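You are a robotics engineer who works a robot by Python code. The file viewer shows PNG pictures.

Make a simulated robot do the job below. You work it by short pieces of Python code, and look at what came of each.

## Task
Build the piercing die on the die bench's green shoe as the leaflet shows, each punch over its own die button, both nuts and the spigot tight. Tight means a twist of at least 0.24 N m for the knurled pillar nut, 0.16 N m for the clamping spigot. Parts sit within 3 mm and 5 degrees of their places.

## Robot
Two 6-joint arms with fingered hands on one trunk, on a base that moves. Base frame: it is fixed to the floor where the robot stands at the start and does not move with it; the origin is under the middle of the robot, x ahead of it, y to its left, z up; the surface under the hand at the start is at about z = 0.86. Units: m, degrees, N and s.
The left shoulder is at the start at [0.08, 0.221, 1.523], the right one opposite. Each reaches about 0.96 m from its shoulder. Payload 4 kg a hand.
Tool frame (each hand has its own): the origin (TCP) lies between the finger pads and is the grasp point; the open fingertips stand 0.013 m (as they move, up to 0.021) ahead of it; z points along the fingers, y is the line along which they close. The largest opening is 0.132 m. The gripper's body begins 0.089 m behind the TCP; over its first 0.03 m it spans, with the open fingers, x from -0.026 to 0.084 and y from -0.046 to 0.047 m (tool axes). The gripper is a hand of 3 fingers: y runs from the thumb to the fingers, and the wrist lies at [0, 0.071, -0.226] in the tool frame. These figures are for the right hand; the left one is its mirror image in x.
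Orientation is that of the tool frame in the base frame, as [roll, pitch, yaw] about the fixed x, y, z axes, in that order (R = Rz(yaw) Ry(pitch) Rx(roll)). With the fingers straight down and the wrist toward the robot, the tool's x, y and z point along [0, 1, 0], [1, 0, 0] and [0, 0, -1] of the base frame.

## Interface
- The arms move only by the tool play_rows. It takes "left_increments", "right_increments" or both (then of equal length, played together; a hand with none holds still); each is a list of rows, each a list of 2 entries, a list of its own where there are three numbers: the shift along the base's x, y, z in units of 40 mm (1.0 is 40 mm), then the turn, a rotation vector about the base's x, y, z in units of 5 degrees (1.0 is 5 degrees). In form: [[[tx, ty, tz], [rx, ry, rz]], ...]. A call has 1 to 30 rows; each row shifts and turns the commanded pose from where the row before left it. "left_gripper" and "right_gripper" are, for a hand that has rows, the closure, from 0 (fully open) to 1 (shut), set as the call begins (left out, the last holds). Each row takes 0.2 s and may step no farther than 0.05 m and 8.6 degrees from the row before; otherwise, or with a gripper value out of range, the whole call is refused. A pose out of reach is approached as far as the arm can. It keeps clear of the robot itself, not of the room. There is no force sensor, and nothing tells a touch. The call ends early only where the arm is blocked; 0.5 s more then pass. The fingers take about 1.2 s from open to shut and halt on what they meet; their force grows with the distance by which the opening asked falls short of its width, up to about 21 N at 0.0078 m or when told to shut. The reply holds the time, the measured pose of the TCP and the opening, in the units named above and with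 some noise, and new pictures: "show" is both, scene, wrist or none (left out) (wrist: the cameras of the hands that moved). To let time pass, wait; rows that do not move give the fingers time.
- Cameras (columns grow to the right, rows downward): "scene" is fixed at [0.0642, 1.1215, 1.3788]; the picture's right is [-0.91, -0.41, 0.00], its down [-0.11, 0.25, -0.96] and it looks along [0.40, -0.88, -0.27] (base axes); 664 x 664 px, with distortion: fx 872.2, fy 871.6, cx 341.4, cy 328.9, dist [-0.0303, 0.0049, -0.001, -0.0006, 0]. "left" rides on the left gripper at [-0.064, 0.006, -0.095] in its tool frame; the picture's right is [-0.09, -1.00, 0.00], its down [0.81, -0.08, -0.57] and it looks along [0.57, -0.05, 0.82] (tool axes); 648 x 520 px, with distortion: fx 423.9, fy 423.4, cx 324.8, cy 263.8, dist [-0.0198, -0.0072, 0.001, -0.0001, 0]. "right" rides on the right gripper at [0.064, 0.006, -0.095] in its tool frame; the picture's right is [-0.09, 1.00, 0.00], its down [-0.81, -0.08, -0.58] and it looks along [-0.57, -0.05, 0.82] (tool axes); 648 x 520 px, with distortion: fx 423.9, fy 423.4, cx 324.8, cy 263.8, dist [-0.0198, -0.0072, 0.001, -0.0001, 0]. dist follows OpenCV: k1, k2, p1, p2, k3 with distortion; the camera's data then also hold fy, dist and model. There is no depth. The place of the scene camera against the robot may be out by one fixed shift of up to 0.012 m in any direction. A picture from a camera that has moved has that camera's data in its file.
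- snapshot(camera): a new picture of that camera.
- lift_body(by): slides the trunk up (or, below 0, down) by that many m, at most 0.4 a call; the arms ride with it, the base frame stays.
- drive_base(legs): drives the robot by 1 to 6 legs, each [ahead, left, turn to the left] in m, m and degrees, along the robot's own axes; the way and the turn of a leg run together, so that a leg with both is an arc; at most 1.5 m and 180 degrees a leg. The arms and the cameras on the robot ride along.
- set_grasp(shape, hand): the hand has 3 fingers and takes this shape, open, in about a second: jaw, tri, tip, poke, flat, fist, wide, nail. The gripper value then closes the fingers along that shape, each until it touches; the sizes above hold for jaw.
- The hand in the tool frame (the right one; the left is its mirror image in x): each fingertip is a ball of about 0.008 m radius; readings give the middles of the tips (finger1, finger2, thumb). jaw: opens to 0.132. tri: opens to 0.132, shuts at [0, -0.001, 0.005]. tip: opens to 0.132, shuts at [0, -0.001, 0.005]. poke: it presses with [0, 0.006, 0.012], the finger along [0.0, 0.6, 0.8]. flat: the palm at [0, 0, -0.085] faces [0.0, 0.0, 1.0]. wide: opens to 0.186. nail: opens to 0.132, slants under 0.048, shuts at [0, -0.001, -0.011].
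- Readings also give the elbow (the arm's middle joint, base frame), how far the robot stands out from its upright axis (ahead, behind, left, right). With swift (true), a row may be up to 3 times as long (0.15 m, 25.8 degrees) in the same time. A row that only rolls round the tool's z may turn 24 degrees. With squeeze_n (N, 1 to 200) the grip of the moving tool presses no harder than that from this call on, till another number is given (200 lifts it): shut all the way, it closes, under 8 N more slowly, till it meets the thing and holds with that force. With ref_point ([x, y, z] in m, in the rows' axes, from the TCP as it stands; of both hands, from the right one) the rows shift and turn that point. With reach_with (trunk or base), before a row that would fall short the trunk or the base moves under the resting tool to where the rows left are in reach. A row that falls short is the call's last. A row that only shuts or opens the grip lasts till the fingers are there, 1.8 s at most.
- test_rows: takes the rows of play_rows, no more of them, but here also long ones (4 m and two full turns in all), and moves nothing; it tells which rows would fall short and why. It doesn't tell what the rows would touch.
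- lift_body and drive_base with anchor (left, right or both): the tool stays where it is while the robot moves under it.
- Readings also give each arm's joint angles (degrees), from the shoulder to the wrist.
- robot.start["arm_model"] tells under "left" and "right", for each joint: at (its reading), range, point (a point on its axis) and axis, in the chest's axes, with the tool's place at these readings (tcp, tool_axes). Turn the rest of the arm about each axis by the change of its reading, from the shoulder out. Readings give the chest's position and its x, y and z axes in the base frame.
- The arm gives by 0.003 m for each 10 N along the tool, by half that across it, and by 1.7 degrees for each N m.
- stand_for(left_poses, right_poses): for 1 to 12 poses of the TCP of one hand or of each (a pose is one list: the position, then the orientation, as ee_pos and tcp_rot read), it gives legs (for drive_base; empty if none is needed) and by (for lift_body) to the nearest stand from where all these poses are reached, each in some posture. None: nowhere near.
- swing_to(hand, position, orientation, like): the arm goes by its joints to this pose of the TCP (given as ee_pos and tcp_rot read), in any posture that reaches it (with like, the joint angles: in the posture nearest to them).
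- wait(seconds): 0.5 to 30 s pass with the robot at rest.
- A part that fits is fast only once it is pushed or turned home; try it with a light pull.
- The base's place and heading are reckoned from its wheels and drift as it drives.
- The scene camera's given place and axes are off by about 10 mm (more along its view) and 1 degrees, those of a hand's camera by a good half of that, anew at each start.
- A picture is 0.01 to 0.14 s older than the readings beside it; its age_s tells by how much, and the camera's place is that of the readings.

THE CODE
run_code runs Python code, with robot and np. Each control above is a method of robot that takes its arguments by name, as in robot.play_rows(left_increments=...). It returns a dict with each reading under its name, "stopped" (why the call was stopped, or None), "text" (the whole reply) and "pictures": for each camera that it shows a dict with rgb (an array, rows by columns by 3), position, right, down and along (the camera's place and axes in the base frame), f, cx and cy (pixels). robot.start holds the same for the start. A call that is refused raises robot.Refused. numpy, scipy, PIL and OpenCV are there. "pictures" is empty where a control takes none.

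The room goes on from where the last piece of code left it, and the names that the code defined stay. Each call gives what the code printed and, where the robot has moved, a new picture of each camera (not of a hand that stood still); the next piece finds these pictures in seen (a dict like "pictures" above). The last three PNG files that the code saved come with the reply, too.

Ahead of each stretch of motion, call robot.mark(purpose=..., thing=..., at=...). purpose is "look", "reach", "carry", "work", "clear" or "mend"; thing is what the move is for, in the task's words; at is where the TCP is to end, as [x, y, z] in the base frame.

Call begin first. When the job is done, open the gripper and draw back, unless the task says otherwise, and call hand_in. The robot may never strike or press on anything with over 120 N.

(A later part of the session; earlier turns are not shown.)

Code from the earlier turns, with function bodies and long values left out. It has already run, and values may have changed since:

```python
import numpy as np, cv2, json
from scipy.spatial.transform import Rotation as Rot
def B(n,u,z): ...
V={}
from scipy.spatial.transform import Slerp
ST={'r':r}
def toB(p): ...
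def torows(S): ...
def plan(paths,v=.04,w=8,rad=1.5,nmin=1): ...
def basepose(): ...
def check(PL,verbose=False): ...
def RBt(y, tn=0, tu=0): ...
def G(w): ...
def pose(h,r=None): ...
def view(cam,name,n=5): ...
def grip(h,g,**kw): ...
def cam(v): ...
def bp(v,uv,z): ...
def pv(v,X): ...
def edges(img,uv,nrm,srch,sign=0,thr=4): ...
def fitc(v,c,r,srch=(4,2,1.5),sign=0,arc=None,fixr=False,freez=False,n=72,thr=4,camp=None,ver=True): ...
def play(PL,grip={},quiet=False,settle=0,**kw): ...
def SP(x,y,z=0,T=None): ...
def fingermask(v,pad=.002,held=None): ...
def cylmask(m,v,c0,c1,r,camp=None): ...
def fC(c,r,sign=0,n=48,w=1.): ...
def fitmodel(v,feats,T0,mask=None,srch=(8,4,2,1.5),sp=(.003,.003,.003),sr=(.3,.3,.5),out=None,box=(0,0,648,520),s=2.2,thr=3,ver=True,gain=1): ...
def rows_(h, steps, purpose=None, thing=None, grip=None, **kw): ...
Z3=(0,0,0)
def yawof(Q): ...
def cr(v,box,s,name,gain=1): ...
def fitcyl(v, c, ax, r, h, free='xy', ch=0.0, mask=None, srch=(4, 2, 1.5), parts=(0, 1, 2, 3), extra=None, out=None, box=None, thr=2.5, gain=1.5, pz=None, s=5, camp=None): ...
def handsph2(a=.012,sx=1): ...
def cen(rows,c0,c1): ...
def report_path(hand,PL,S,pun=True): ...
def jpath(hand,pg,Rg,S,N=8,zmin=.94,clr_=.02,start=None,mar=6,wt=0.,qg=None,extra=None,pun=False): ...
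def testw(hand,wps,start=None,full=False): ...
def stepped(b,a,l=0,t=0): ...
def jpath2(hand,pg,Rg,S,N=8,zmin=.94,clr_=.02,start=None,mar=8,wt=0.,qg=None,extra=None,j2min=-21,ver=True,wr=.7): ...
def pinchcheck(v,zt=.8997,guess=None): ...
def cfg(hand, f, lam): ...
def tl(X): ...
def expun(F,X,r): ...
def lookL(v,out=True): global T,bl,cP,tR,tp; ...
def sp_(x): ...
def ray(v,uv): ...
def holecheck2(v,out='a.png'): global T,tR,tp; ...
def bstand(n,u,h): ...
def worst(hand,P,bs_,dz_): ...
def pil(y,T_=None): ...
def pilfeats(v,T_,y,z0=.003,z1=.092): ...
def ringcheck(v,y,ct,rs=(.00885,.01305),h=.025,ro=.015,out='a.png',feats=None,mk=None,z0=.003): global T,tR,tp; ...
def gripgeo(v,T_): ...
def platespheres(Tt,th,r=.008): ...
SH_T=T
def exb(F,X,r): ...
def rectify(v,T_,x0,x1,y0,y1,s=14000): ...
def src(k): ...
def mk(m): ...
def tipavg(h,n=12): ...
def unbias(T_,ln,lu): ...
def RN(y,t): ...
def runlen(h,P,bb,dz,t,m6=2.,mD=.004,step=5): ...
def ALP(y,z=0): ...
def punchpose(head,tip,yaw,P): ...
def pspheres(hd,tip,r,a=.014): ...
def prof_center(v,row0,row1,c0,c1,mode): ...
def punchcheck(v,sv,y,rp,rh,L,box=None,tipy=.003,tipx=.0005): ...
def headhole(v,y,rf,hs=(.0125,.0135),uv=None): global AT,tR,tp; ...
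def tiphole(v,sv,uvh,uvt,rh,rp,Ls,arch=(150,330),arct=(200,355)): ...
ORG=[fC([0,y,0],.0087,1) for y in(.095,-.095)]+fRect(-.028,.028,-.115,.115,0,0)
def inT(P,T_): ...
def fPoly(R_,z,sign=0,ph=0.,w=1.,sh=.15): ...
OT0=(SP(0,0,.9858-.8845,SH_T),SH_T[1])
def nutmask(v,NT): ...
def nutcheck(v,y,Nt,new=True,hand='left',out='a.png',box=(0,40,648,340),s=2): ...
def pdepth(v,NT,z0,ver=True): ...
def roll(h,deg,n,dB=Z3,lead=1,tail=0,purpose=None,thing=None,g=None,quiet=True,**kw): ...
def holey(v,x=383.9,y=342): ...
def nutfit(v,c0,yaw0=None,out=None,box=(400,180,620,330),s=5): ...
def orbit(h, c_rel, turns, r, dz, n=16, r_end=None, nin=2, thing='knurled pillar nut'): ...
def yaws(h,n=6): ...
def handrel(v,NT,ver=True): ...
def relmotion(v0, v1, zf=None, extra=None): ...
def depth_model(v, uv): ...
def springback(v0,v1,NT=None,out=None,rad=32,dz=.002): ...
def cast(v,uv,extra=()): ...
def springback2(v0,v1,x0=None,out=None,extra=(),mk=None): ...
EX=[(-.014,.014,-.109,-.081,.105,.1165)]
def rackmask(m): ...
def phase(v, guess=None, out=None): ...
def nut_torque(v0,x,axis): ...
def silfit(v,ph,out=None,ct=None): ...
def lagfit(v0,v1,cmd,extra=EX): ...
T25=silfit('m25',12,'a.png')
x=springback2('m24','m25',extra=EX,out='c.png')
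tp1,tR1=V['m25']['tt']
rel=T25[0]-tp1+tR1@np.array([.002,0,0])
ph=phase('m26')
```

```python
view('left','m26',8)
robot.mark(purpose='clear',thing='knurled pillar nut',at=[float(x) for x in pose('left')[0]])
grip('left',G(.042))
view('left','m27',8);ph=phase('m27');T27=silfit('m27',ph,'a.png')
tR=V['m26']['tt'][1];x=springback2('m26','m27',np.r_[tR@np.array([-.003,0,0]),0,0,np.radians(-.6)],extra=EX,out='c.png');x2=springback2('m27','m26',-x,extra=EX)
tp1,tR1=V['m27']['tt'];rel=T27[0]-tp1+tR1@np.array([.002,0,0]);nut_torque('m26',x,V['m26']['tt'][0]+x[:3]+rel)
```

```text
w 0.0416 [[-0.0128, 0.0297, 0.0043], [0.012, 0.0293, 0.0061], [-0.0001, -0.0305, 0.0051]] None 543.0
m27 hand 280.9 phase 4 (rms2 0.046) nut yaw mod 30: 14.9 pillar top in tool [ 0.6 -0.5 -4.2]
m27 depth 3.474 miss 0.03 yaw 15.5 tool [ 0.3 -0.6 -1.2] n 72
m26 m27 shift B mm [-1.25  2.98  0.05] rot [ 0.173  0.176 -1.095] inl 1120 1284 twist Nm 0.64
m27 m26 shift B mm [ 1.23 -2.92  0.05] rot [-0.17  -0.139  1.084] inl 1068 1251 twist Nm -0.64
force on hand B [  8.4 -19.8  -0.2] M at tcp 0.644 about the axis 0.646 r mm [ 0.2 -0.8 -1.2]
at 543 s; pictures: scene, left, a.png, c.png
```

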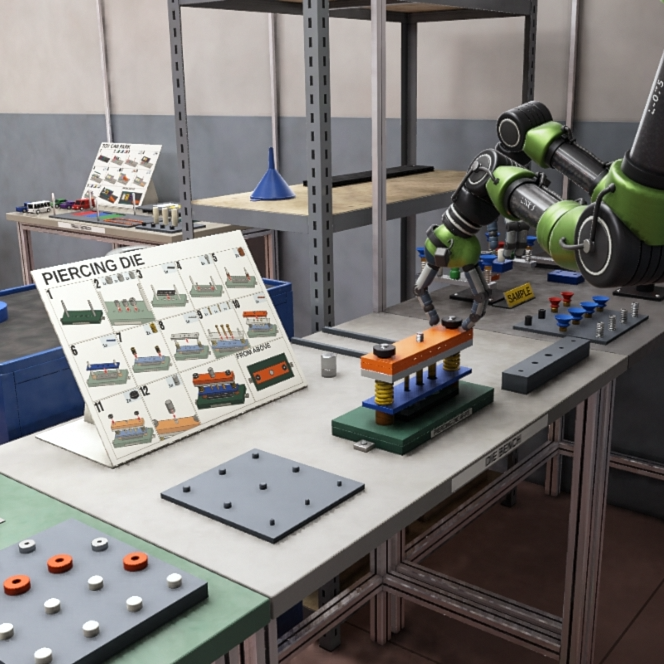

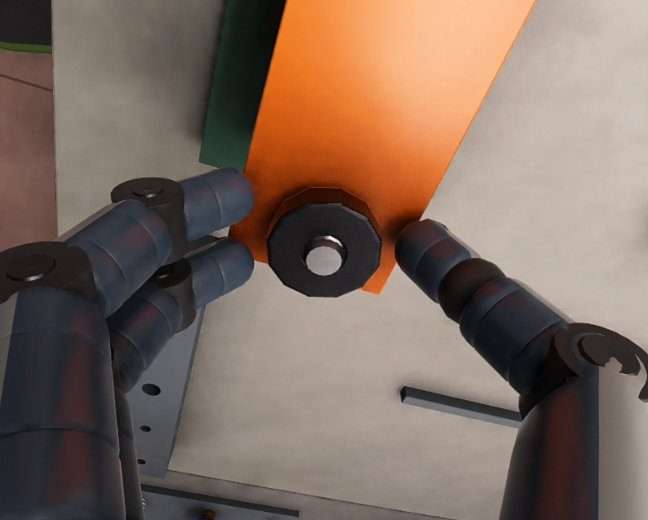

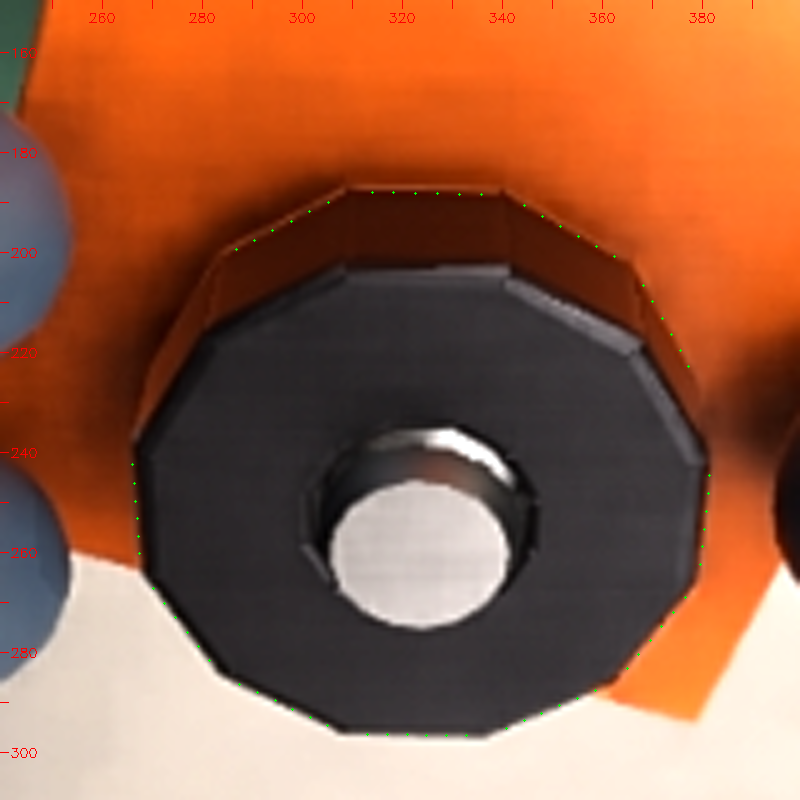

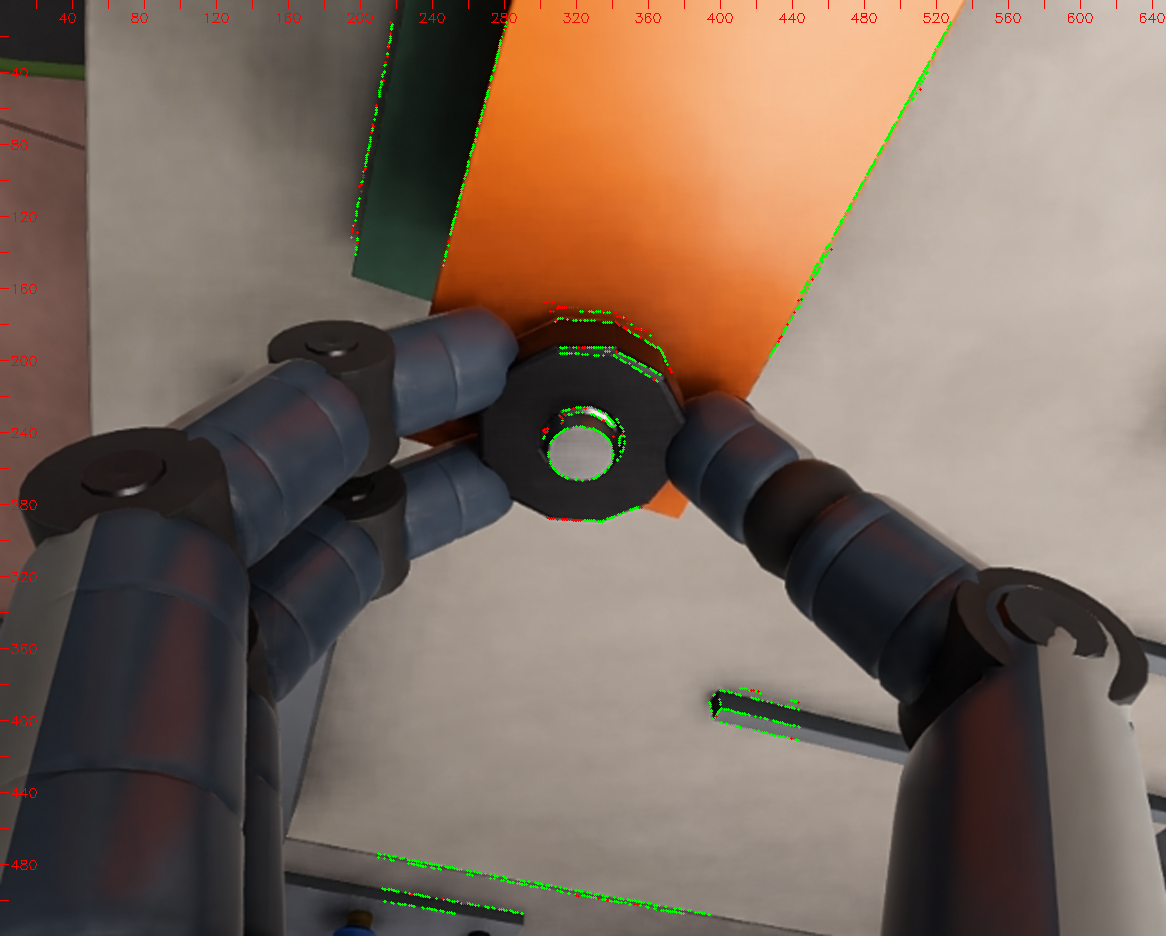

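```python
pl,Rl=pose('left');pr,Rr=pose('right')
SPG=B(.729,-.0916,.898);Rg=RBt(262);pg=SPG-Rg@np.array([0,.0024,.022])
WL=[(pl+B(0,0,.035),Rl),(B(.475,.0,1.065),RBt(292)),(B(.46,.24,1.08),RBt(315))]
WR=[(B(.58,-.33,1.06),RBt(234)),(B(.68,-.18,1.0),RBt(250)),(pg+B(0,-.004,.03),Rg),(pg,Rg)]
PL=plan({'left':WL,'right':WR},.04,8,1.2);check(PL)
print(robot.test_rows(left_increments=torows(PL['left']),right_increments=torows(PL['right']))['text'])
b,dz_=basepose()
for (a,Ra),(c,Rc) in zip(PL['left'],PL['right']):
    wl=a+Ra@np.array([0,.071,-.226]);wr=c+Rc@np.array([0,.071,-.226]);print(toB(a).round(3),toB(c).round(3),'wrists %.3f'%np.linalg.norm(wl-wr))
report_path('left',{'left':PL['left']},handsph2(.03,-1),False);report_path('right',{'right':PL['right']},handsph2(.042),False)
```

```text
left 12 margins [38, 36, 33, 30, 28, 26, 26, 25, 25, 25, 26, 26, 26] end [ -10.    3.    0.  117.  -26.  -89. -144.]
right 12 margins [16, 17, 19, 20, 22, 23, 24, 25, 25, 25, 26, 27, 29] end [  -6.   32.    0.   49.  -23.  -46. -143.]
every row is in reach
left fingertips at the last pose, as now bent (base frame): [[0.471, 0.127, 1.075], [0.483, 0.107, 1.074], [0.527, 0.149, 1.076]]
right fingertips at the last pose, as now bent (base frame): [[0.648, -0.249, 0.916], [0.657, -0.227, 0.916], [0.732, -0.268, 0.917]]
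[ 0.482 -0.097  1.003] [ 0.531 -0.38   1.07 ] wrists 0.243
[ 0.482 -0.097  1.02 ] [ 0.543 -0.368  1.068] wrists 0.231
[ 0.48  -0.077  1.037] [ 0.566 -0.343  1.062] wrists 0.230
[ 0.478 -0.049  1.052] [ 0.589 -0.314  1.053] wrists 0.238
[ 0.476 -0.015  1.06 ] [ 0.61  -0.284  1.042] wrists 0.252
[0.474 0.021 1.065] [ 0.631 -0.254  1.03 ] wrists 0.268
[0.471 0.056 1.069] [ 0.651 -0.224  1.018] wrists 0.286
[0.469 0.092 1.071] [ 0.67  -0.194  1.005] wrists 0.305
[0.467 0.128 1.073] [ 0.689 -0.164  0.99 ] wrists 0.325
[0.465 0.164 1.075] [ 0.707 -0.135  0.973] wrists 0.347
[0.463 0.199 1.077] [ 0.722 -0.11   0.953] wrists 0.371
[0.461 0.228 1.079] [ 0.731 -0.094  0.933] wrists 0.392
[0.46 0.24 1.08] [ 0.731 -0.092  0.92 ] wrists 0.403
left 12 margins [38, 36, 33, 30, 28, 26, 26, 25, 25, 25, 26, 26, 26] end [ -10.    3.    0.  117.  -26.  -89. -144.]
pil [13, 15, 25, 45, 70, 67, 51, 52, 62, 75, 97, 119, 129]
zmin [0.99, 1.006, 1.023, 1.038, 1.046, 1.052, 1.055, 1.057, 1.059, 1.062, 1.064, 1.066, 1.067]
max joint step [5. 2. 0. 5. 1. 3. 1.] j6 [-77. -79. -82. -85. -87. -89. -89. -90. -90. -90. -89. -89. -89.]
right 12 margins [16, 17, 19, 20, 22, 23, 24, 25, 25, 25, 26, 27, 29] end [  -6.   32.    0.   49.  -23.  -46. -143.]
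pil [233, 222, 202, 181, 161, 146, 139, 138, 142, 150, 161, 170, 170]
zmin [1.057, 1.054, 1.048, 1.04, 1.028, 1.016, 1.004, 0.991, 0.976, 0.96, 0.939, 0.919, 0.906]
max joint step [ 4.  4.  0. 10.  1.  6.  2.] j6 [-83. -82. -81. -80. -78. -75. -72. -69. -65. -60. -54. -48. -46.]
at 543 s; pictures: scene
```

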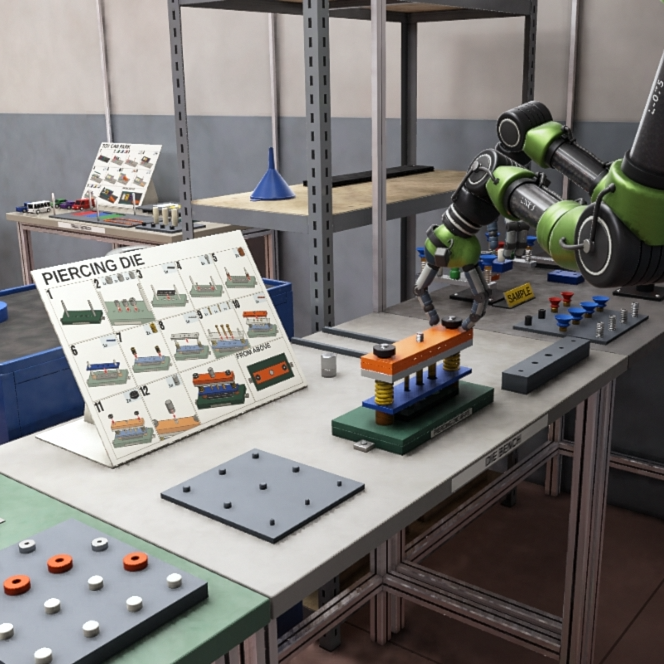

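```python
robot.mark(purpose='reach',thing='clamping spigot',at=[float(x) for x in pg])
play(PL,{'right':G(.035)})
view('right','g1',5);view('scene','S133',8)
cr('g1',(170,80,480,330),3.5,'a.png',1.1);cr('S133',(290,300,490,400),6,'b.png',1.2)
```

```text
left B [0.4581 0.2393 1.0786] byaw 315.00 z [ 0.0001  0.0053 -1.    ] w 0.0419 [-10.2, 2.6, 0.0, 117.1, -26.5, -88.3, -143.4]
right B [ 0.7282 -0.0926  0.9224] byaw 262.01 z [ 0.0008  0.0001 -1.    ] w 0.0347 [-6.1, 31.1, 0.0, 49.8, -22.9, -46.0, -143.4]
t 546.9 stopped None base [-0.0115, -0.0526, -1.0] chest z 1.543
  err mm [-1.9247 -0.7439 -1.4095] deg [ 0.2929 -0.0727 -0.0037]
  err mm [-3.1679 -0.6341  2.4206] deg [-0.0014 -0.0446  0.0058]
at 547 s; pictures: scene, right, left, a.png, b.png
```

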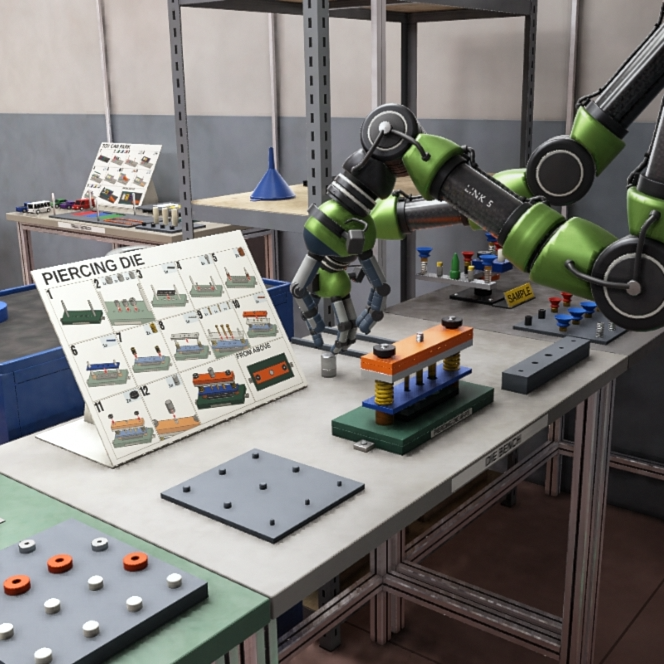

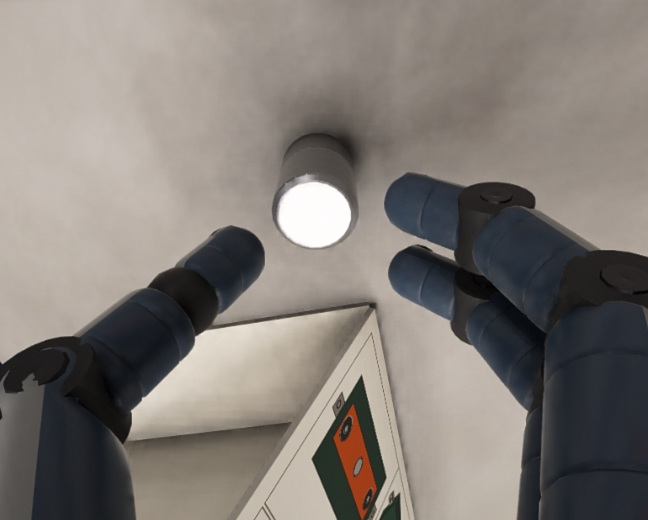

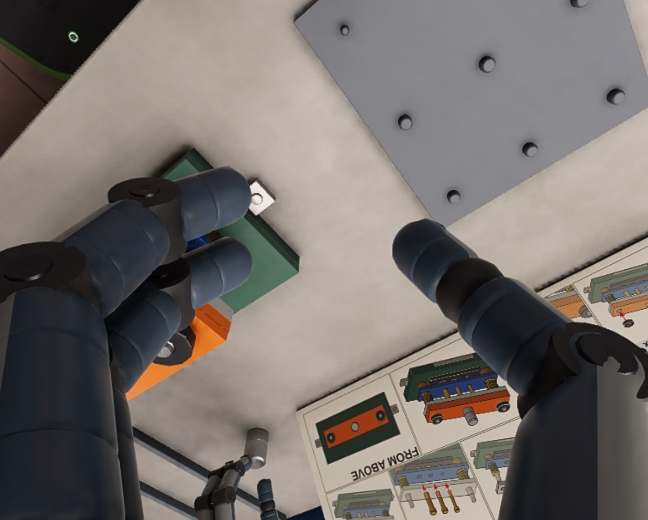

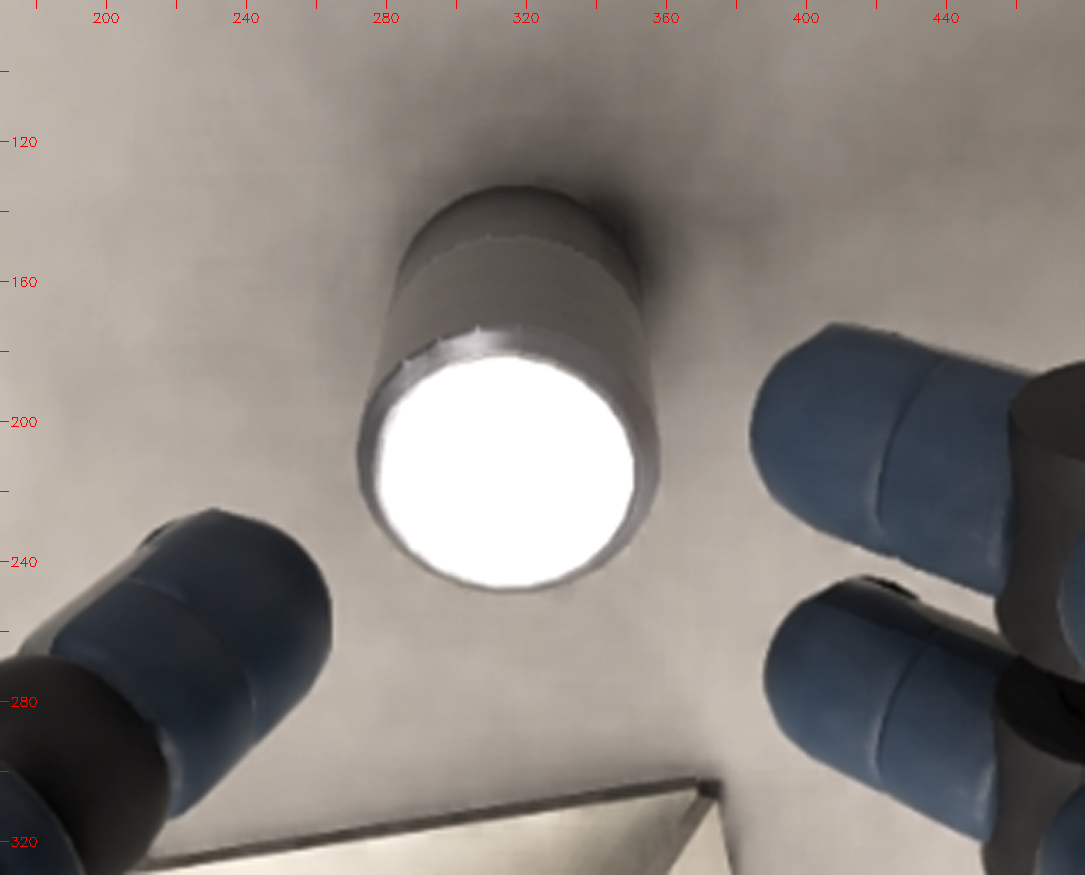

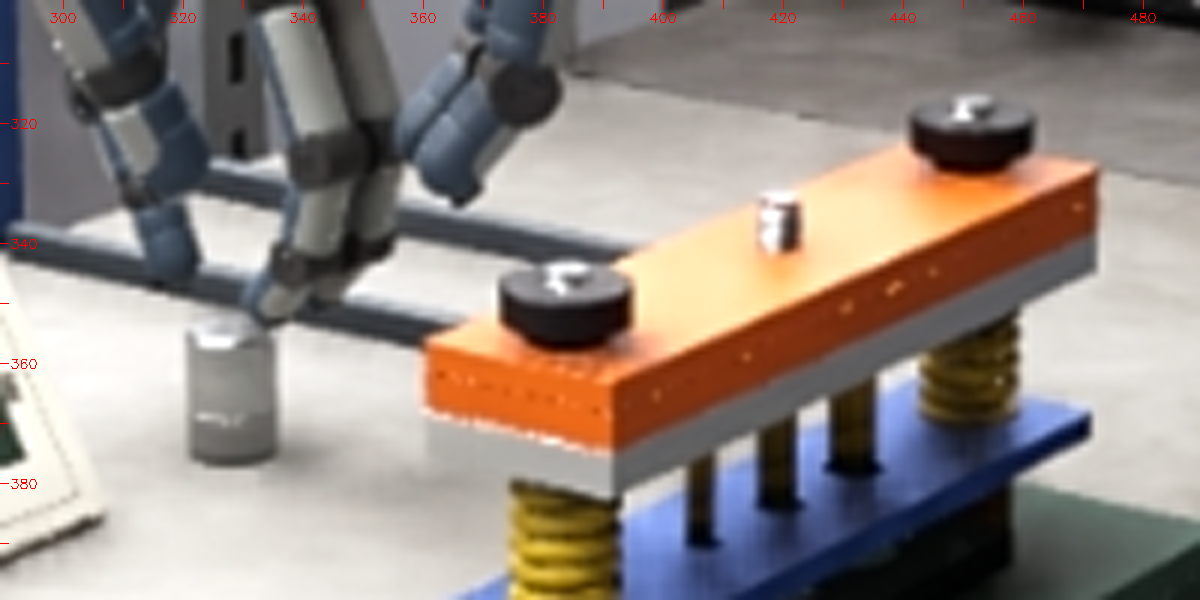

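```python
for zt in (.892,.894,.896,.898):
    c,r,E=fitc('g1',bp('g1',[[314.3,214.5]],zt),.0105,srch=(4,2,1.5),sign=-1)
    cb,rb,E=fitc('g1',np.r_[c[:2],.8597],r*1.17,srch=(6,3,1.5),sign=1,arc=(215,325),fixr=True);print('   dxy',toB(cb-c)[:2]*1000)
o,R=cam('scene') if 'scene' in V else cam('S133')
for z in (.8597,.892,.894,.896,.898): print(z,pv('S133',B(.729,-.0916,z)[None]))
cr('S133',(310,340,350,385),20,'b.png',1.0)
```

```text
g1 B [733.1028 -90.9127 892.    ] dia 24.77 n 59/72 rms 0.20
g1 B [731.4659 -94.0228 859.7   ] dia 28.98 n 17/72 rms 0.16
   dxy [-1.6369 -3.1101]
g1 B [732.7919 -91.9337 894.    ] dia 24.43 n 68/72 rms 0.18
g1 B [731.4516 -94.2367 859.7   ] dia 28.59 n 17/72 rms 0.14
   dxy [-1.3403 -2.3031]
g1 B [732.448  -92.9679 896.    ] dia 24.04 n 68/72 rms 0.17
g1 B [731.4492 -94.4888 859.7   ] dia 28.12 n 18/72 rms 0.09
   dxy [-0.9988 -1.5209]
g1 B [732.104  -94.0019 898.    ] dia 23.64 n 68/72 rms 0.17
g1 B [731.4361 -94.7473 859.7   ] dia 27.66 n 18/72 rms 0.09
   dxy [-0.6679 -0.7454]
0.8597 [[331.1732 374.8853]]
0.892 [[330.8483 358.011 ]]
0.894 [[330.828  356.9598]]
0.896 [[330.8078 355.9079]]
0.898 [[330.7875 354.8553]]
at 547 s; pictures: b.png
```

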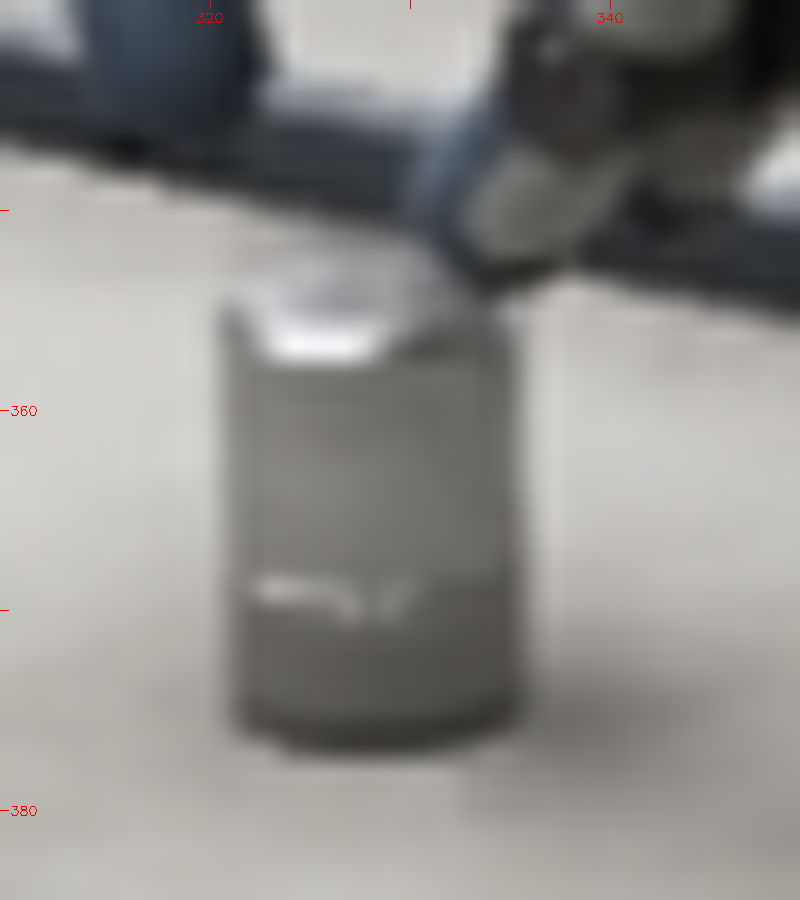

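```python
UPv=np.array([0,0,1.])
c,a=fitcyl('g1',B(.7317,-.0949,.8997),UPv,.0138,.04,free='xyzr',ch=.002,pz=.0005,out='a.png',gain=1.1)
c2,r2,E=fitc('g1',c,.0117,srch=(3,1.5),sign=-1)
tp,tR=V['g1']['tt'];print(tR.T@(c-tp)*1000)
```

```text
g1 top B [732.5 -91.5 891.6] dia 29.35 h 40.00 lean B [0. 0.] tool [-1.7 -4.  30.8] lean tool [-0. -0.] inl 95 114 rms 0.36
g1 B [733.201  -90.7082 891.627 ] dia 24.91 n 68/72 rms 0.17
[-1.6596 -4.0436 30.797 ]
at 547 s; pictures: a.png
```

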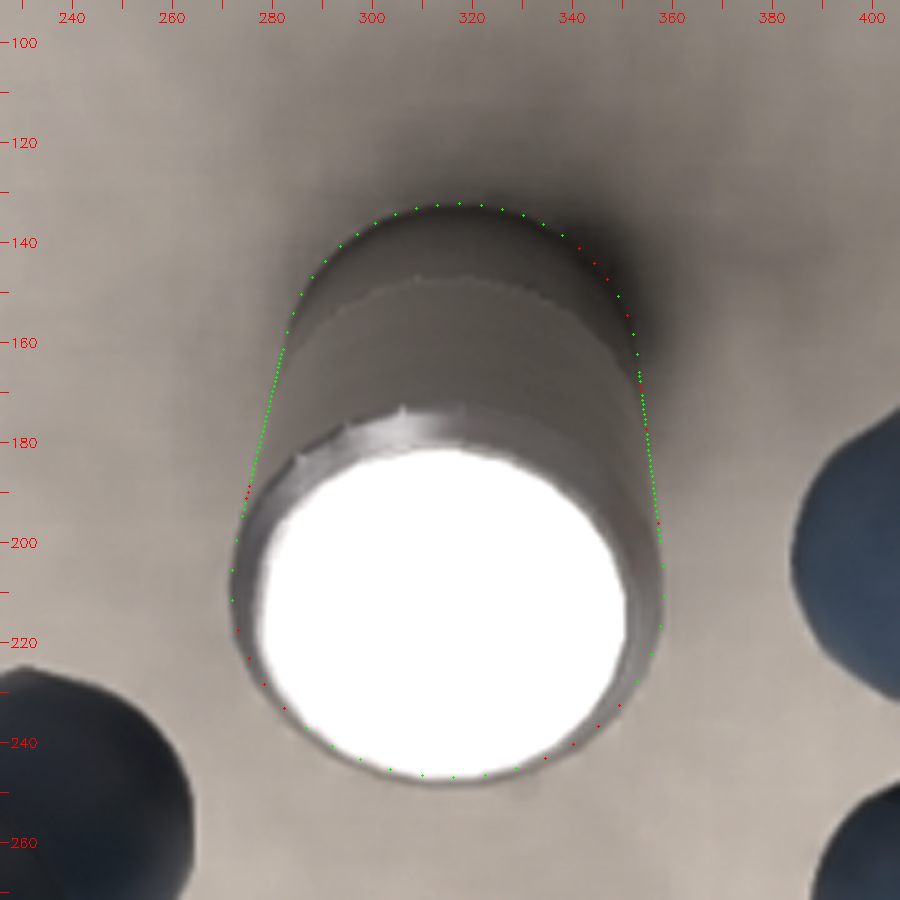

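```python
c,a=fitcyl('g1',B(.7317,-.0945,.8977),UPv,.014,.038,free='xyz',ch=.002)
tp,tR=V['g1']['tt'];ct=tR.T@(c-tp);d=toB(tR@(ct-np.array([0,.002,-.004])));print(d*1000)
st=[(d*[k,k,j],Z3) for k,j in ((.55,.12),(.35,.22),(.1,.28),(0,.24),(0,.14))]+[(Z3,Z3)]
rows_('right',st,'reach','clamping spigot',grip=G(.038))
view('right','g2',4);c,a=fitcyl('g2',c,UPv,.014,.038,free='xyz',ch=.002,mask=fingermask('g2'),srch=(8,4,2,1.5),out='a.png',gain=1.1,box=(200,120,440,330),s=4)
```

```text
g1 top B [731.4 -94.6 897.7] dia 28.00 h 38.00 lean B [0. 0.] tool [ 1.5 -3.5 24.7] lean tool [-0. -0.] inl 92 110 rms 0.35
[  5.216   -2.2685 -28.7318]
cmd [  5.216   -2.2685 -28.7318] moved [  7.2468  -2.558  -30.1   ] now [736.3202 -95.3386 892.4   ] w 0.0383 t 548.5 None
g2 top B [731.8 -93.9 897.4] dia 28.00 h 38.00 lean B [0. 0.] tool [-0.   3.6 -5.2] lean tool [ 0.  -0.1] inl 80 110 rms 0.26
at 548 s; pictures: scene, right, a.png
```

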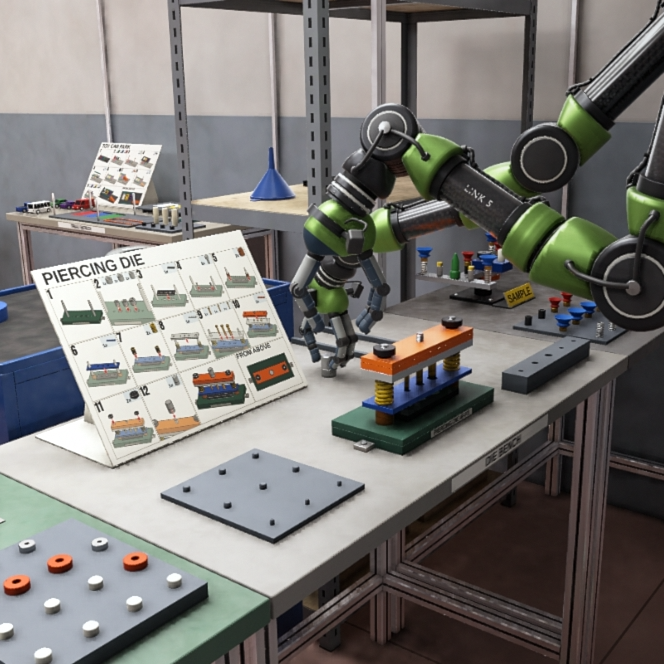

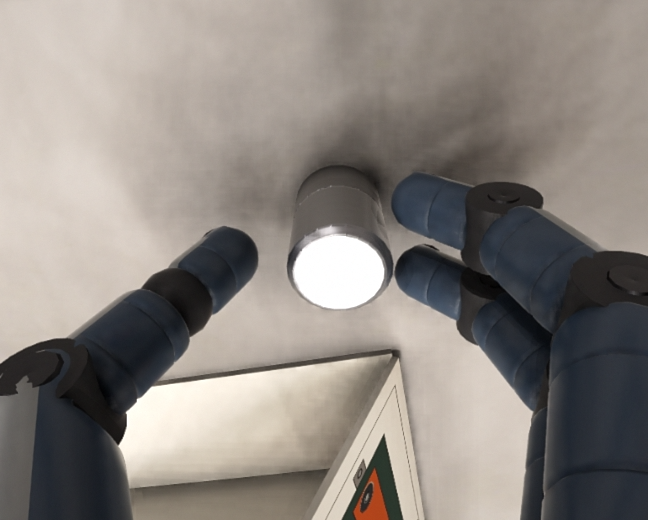

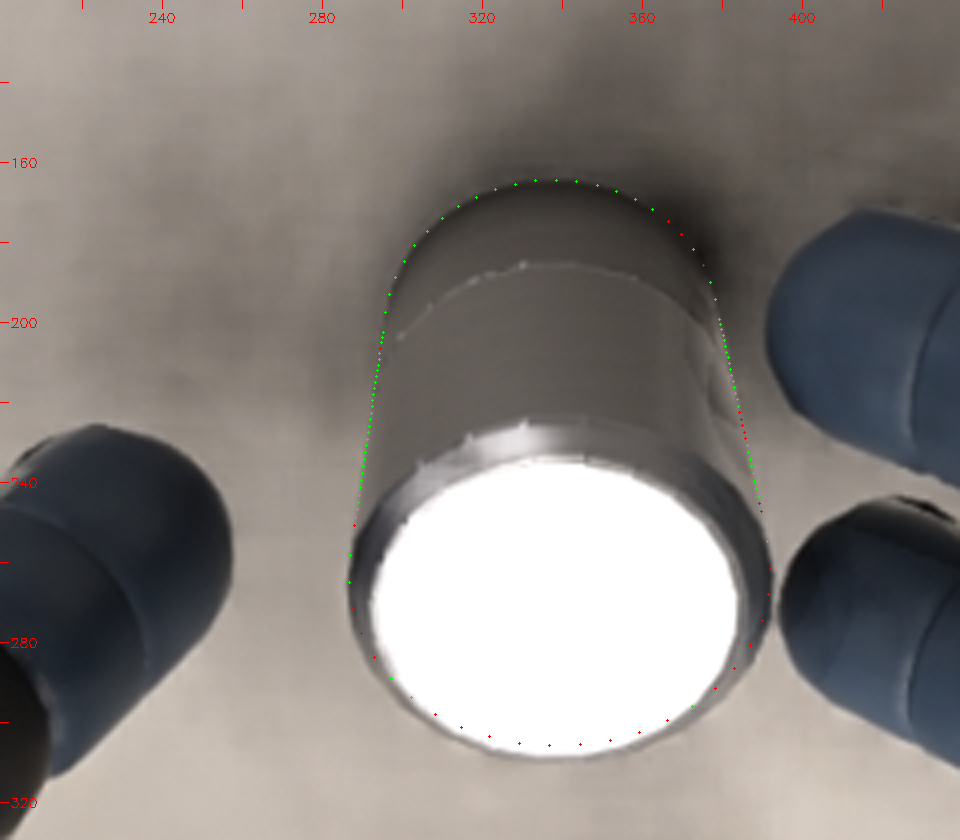

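```python
rows_('right',[([-.0010,0,0],Z3),(Z3,Z3)],'reach','clamping spigot',grip=1,squeeze_n=8)
def spig(v,ct,hand='right',out=None,ax_t=None,n=4,new=True):
    if new: view(hand,v,n)
    tp,tR=V[v]['tt'];a0=-tR[:,2] if ax_t is None else tR@ax_t
    c,a=fitcyl(v,tp+tR@ct,a0,.014,.038,free='xyzt',ch=.002,mask=fingermask(v,.001),srch=(6,3,2,1.5),parts=(1,2,3),extra=[(.0119,0,.0001,(0,2))],out=out,gain=1.1,box=(200,120,440,330),s=4)
    return c,a,tR.T@(c-tp),tR.T@a
print(ST['r']['right_fingertips'])
c,a,ct,at=spig('g3',np.array([0,.0026,-.0052]),out='a.png')
```

```text
cmd [-1.  0.  0.] moved [-1.1923 -0.1683  0.    ] now [735.1278 -95.5069 892.4   ] w 0.0193 t 549.5 None
[[0.0116, 0.0189, 0.006], [-0.0114, 0.0196, 0.0061], [0.0, -0.0189, 0.0054]]
g3 top B [733.9 -92.5 899.1] dia 28.00 h 38.00 lean B [1.4 1.1] tool [-0.   1.4 -6.9] lean tool [-1.2 -1.2] inl 68 134 rms 0.35
at 549 s; pictures: scene, right, a.png
```

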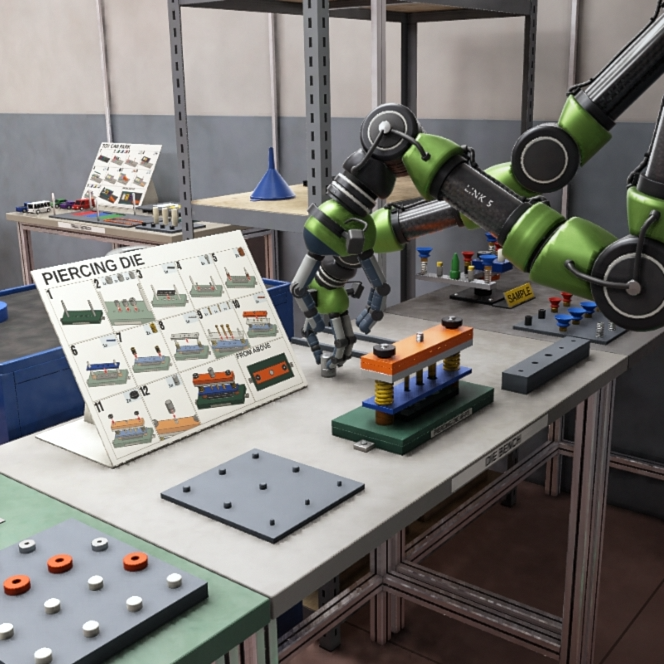

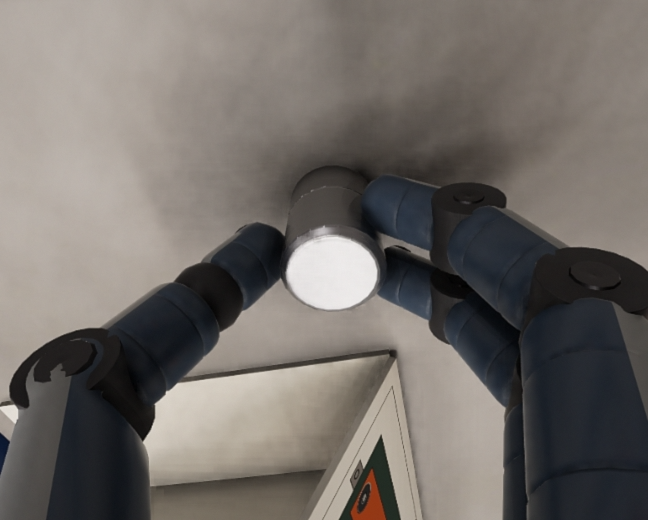

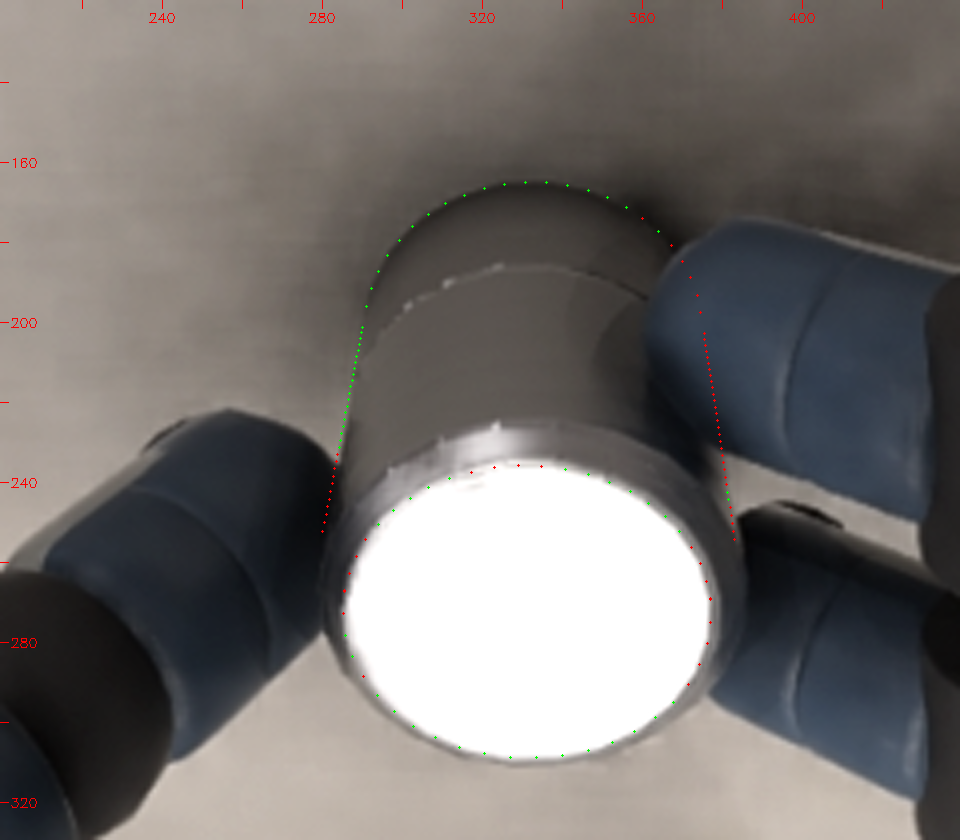

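```python
c2,a2=fitcyl('g2',B(.7318,-.0939,.8974),UPv,.014,.038,free='xyz',ch=.002,mask=fingermask('g2'),parts=(1,2,3))
_=fitc('g2',c2,.0119,srch=(3,1.5),sign=-1);print(toB(_[0]-c2)*1000)
ct=np.array([0,.0014,-.0052])
p0,R0_=pose('right');Rg=RBt(286);STUDT=SP(0,0,.9998-.8845,SH_T)+B(.0013,.0008,0);pg=STUDT+[0,0,.038+.006]-Rg@ct
sl=Slerp([0,1],Rot.from_matrix([R0_,Rg]))
W2=[(p0+B(0,0,.05),R0_),(B(.66,-.07,1.03),sl(.3).as_matrix()),(B(.56,-.03,1.068),sl(.7).as_matrix()),(pg+B(.004,-.001,.018),Rg),(pg,Rg)]
SG=np.r_[handsph2(.02),[[0,0,z,.014] for z in (.008,.02)]]
PL=plan({'right':W2},.034,6,1.2);report_path('right',PL,SG,False);print(toB(pg))
print(robot.test_rows(right_increments=torows(PL['right']))['text'][:200])
```

```text
g2 top B [731.8 -93.8 897.1] dia 28.00 h 38.00 lean B [0. 0.] tool [-0.1  3.6 -4.9] lean tool [ 0.  -0.1] inl 74 86 rms 0.24
g2 B [732.4428 -92.6766 897.1279] dia 24.10 n 61/72 rms 0.27
[0.6512 1.1412 0.    ]
right 13 margins [33, 30, 26, 23, 19, 17, 15, 13, 12, 12, 11, 12, 12, 13] end [ -26.    1.    0.  112.  -14.  -76. -159.]
pil [158, 167, 180, 169, 152, 137, 124, 108, 94, 83, 75, 71, 72, 69]
zmin [0.858, 0.873, 0.9, 0.928, 0.952, 0.976, 0.995, 1.009, 1.02, 1.028, 1.029, 1.023, 1.015, 1.005]
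max joint step [ 3.  3.  0. 10.  3.  6.  4.] j6 [-39. -42. -49. -55. -60. -65. -70. -73. -76. -78. -79. -79. -78. -76.]
[ 0.4884 -0.0021  1.0386]
every row is in reach
right fingertips at the last pose, as now bent (base frame): [[0.456, -0.126, 1.033], [0.455, -0.102, 1.033], [0.494, -0.112, 1.034]]
at 549 s; pictures: scene
```

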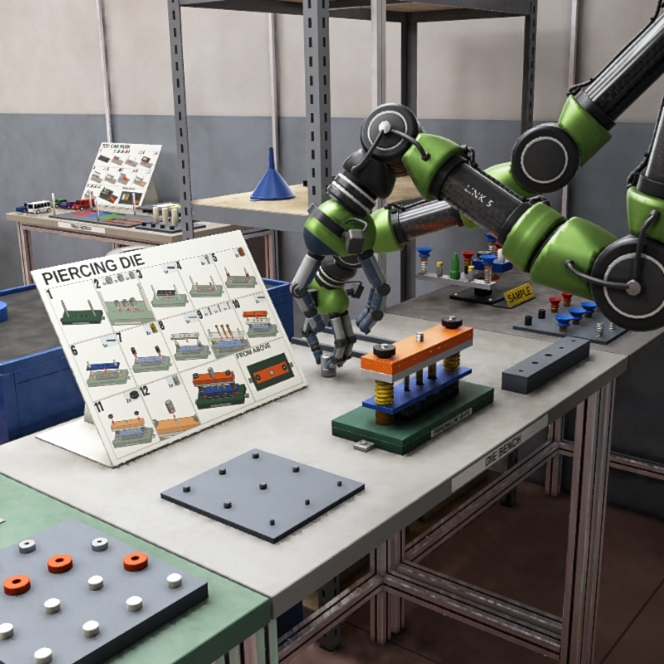

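```python
P0=PL['right'];PL={'right':[P0[0],(P0[0][0]+B(0,0,.006),P0[0][1]),(P0[1][0]*.7+P0[2][0]*.3,P0[1][1])]+P0[2:]}
robot.mark(purpose='carry',thing='clamping spigot',at=[float(x) for x in pg])
play(PL,{'right':1},squeeze_n=12)
c,a,ct,at=spig('g4',np.array([0,.0014,-.0069]),out='a.png')
view('scene','S134',10);cr('S134',(390,290,450,350),15,'b.png',1.2)
```

```text
right B [ 0.4869 -0.0043  1.0386] byaw 285.85 z [ 0.0004  0.0019 -1.    ] w 0.0196 [-26.3, 0.5, 0.0, 112.3, -14.5, -75.2, -158.9]
t 552.9 stopped None base [-0.0115, -0.0526, -1.1] chest z 1.5423
  err mm [-1.5276 -2.2253  0.0129] deg [ 0.0988 -0.0452 -0.1458]
g4 top B [ 484.    -5.1 1043.6] dia 28.00 h 38.00 lean B [-2.6  0.9] tool [-0.1  3.  -5. ] lean tool [-1.7  2.2] inl 54 134 rms 0.35
at 553 s; pictures: scene, right, a.png, b.png
```

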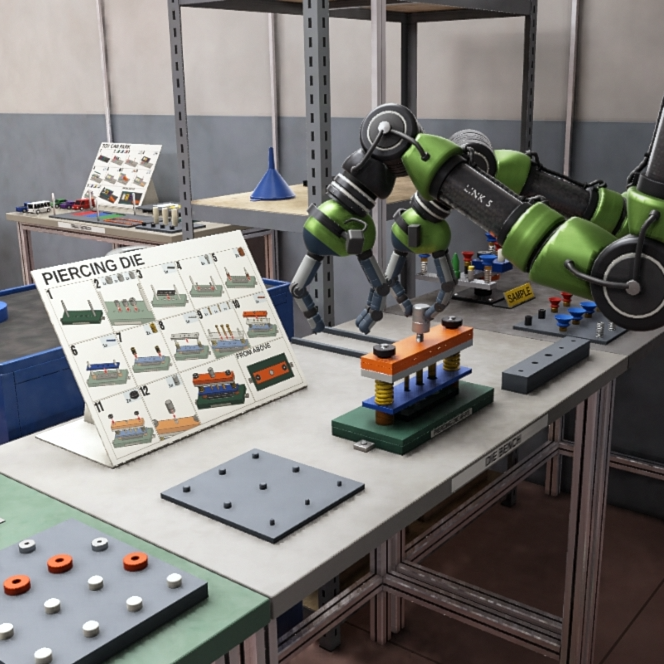

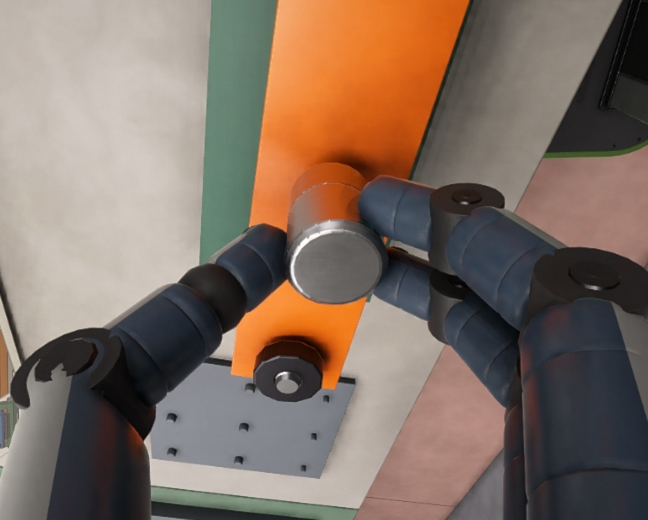

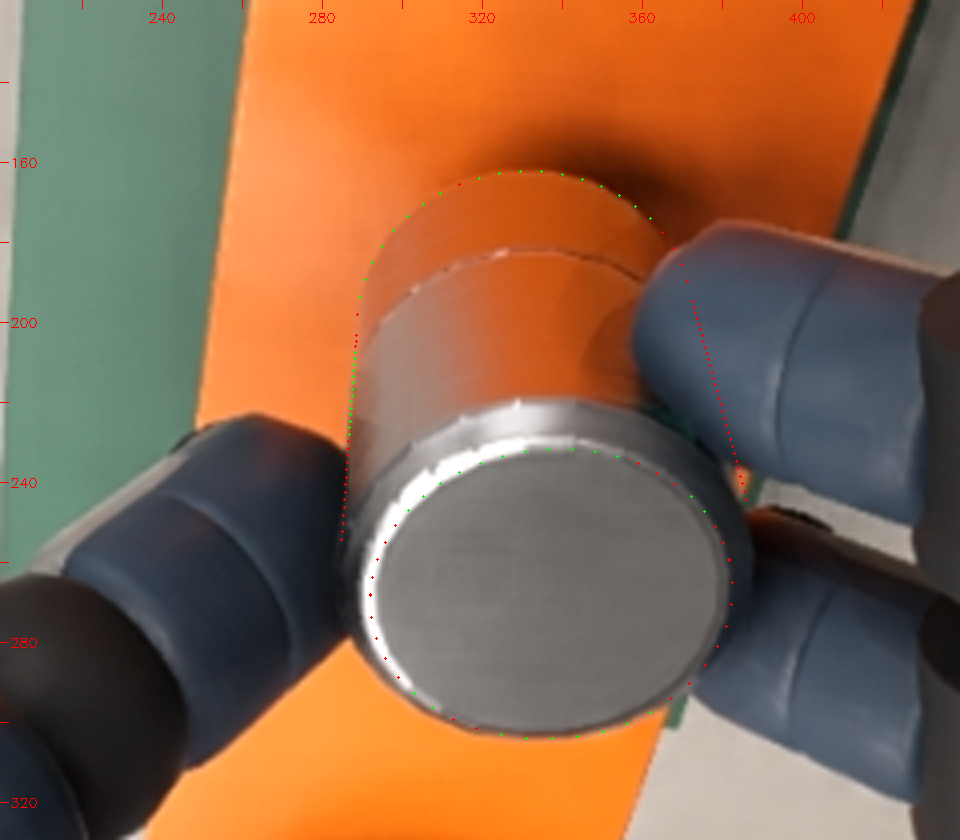

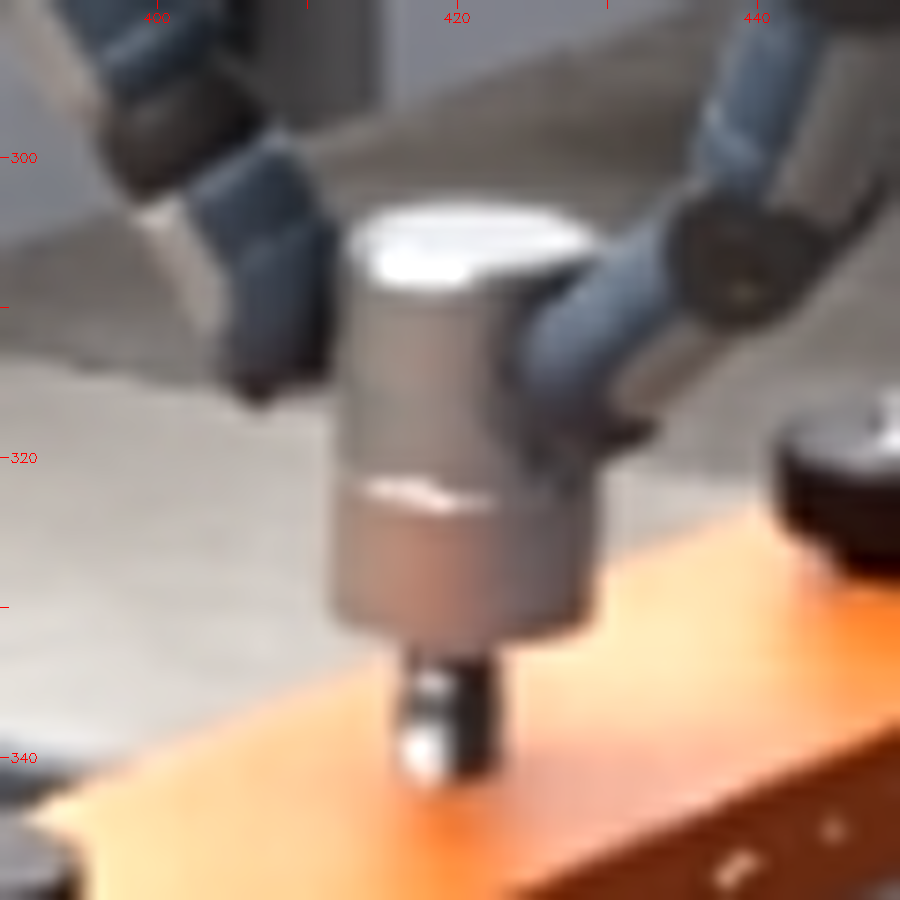

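```python
PT=[fC([0,.095,.0198],.00495,0,n=32),fC([0,-.095,.0198],.00495,0,n=32)]
def spigcheck(v,c,a,out='a.png'):
    m=fingermask(v);cylmask(m,v,c,c-a*.04,.015)
    for y in (.095,-.095):
        m2=np.zeros_like(m);P=OT0[0]+OT0[1]@[0.001,y,0];cylmask(m2,v,P,P+[0,0,.0155],.019);m3=np.zeros_like(m);cylmask(m3,v,P+[0,0,.0195],P+[0,0,.02],.008);m|=(m2&(1-m3))
    O=fitmodel(v,ORG[2:]+PT,(OT0[0]+B(.001,0,0),OT0[1]),m,srch=(8,4,2,1.5),sp=(.003,.003,.002),sr=(.3,.3,.7),out=out,s=1.8)
    d=O[1].T@(c-a*.038-O[0]);print('plate',toB(O[0])*1000,'%.2f'%yawof(O[1]),'foot rel stud base',d*1000,'lean',np.degrees(O[1].T@a)[:2]);return O,d
O,d=spigcheck('g4',c,a)
view('left','g4L',5);cr('g4L',(0,200,400,520),3,'b.png',1.3)
def scene_axis(v,y0,y1,xc,half=8.6,ver=True):
    im=V[v]['rgb'];ys=np.arange(y0,y1+1.);out=[]
    for sg in(-1,1):
        E,ok=edges(im,np.c_[np.full(len(ys),xc+sg*half),ys],np.tile([sg,0.],(len(ys),1)),2.5,0,2);out.append(np.where(ok,E[:,0],np.nan))
    if ver: print(np.c_[ys,out[0],out[1],(out[0]+out[1])/2].round(2))
    return ys,out
_=scene_axis('S134',316,330,420.5);_=scene_axis('S133',334,339,419.3,3.4)
```

```text
g4 shift mm [-1.2694 -0.4908  0.1061] rot deg [ 0.0103 -0.2799 -0.4336]
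    [('l[-28.   0.   0.]', 23, 23, 0.04), ('l[28.  0.  0.]', 20, 20, -0.08), ('l[  0. 115.   0.]', 3, 6, 0.54), ('c[ 0. 95. 20.]', 31, 32, -0.02)]
plate [485.5139  -3.745  985.9061] -2.48 foot rel stud base [ 0.3601 -1.9413 19.7597] lean [-2.3822  0.846 ]
[[316.      nan 430.25    nan]
 [317.   411.78 430.72 421.25]
 [318.   411.78    nan    nan]
 [319.   411.72    nan    nan]
 [320.   411.82 430.64 421.23]
 [321.   411.86 429.63 420.75]
 [322.   414.2  429.51 421.86]
 [323.   411.63 429.59 420.61]
 [324.   411.59 429.63 420.61]
 [325.   411.55 429.57 420.56]
 [326.   411.52 429.47 420.49]
 [327.   411.48 429.42 420.45]
 [328.   411.41 429.27 420.34]
 [329.   411.38 429.25 420.32]
 [330.   411.47 429.17 420.32]]
[[334.      nan 422.96    nan]
 [335.   416.67    nan    nan]
 [336.   416.79 423.01 419.9 ]
 [337.   417.21 423.05 420.13]
 [338.   416.94 423.   419.97]
 [339.      nan 422.85    nan]]
at 553 s; pictures: a.png, b.png
```

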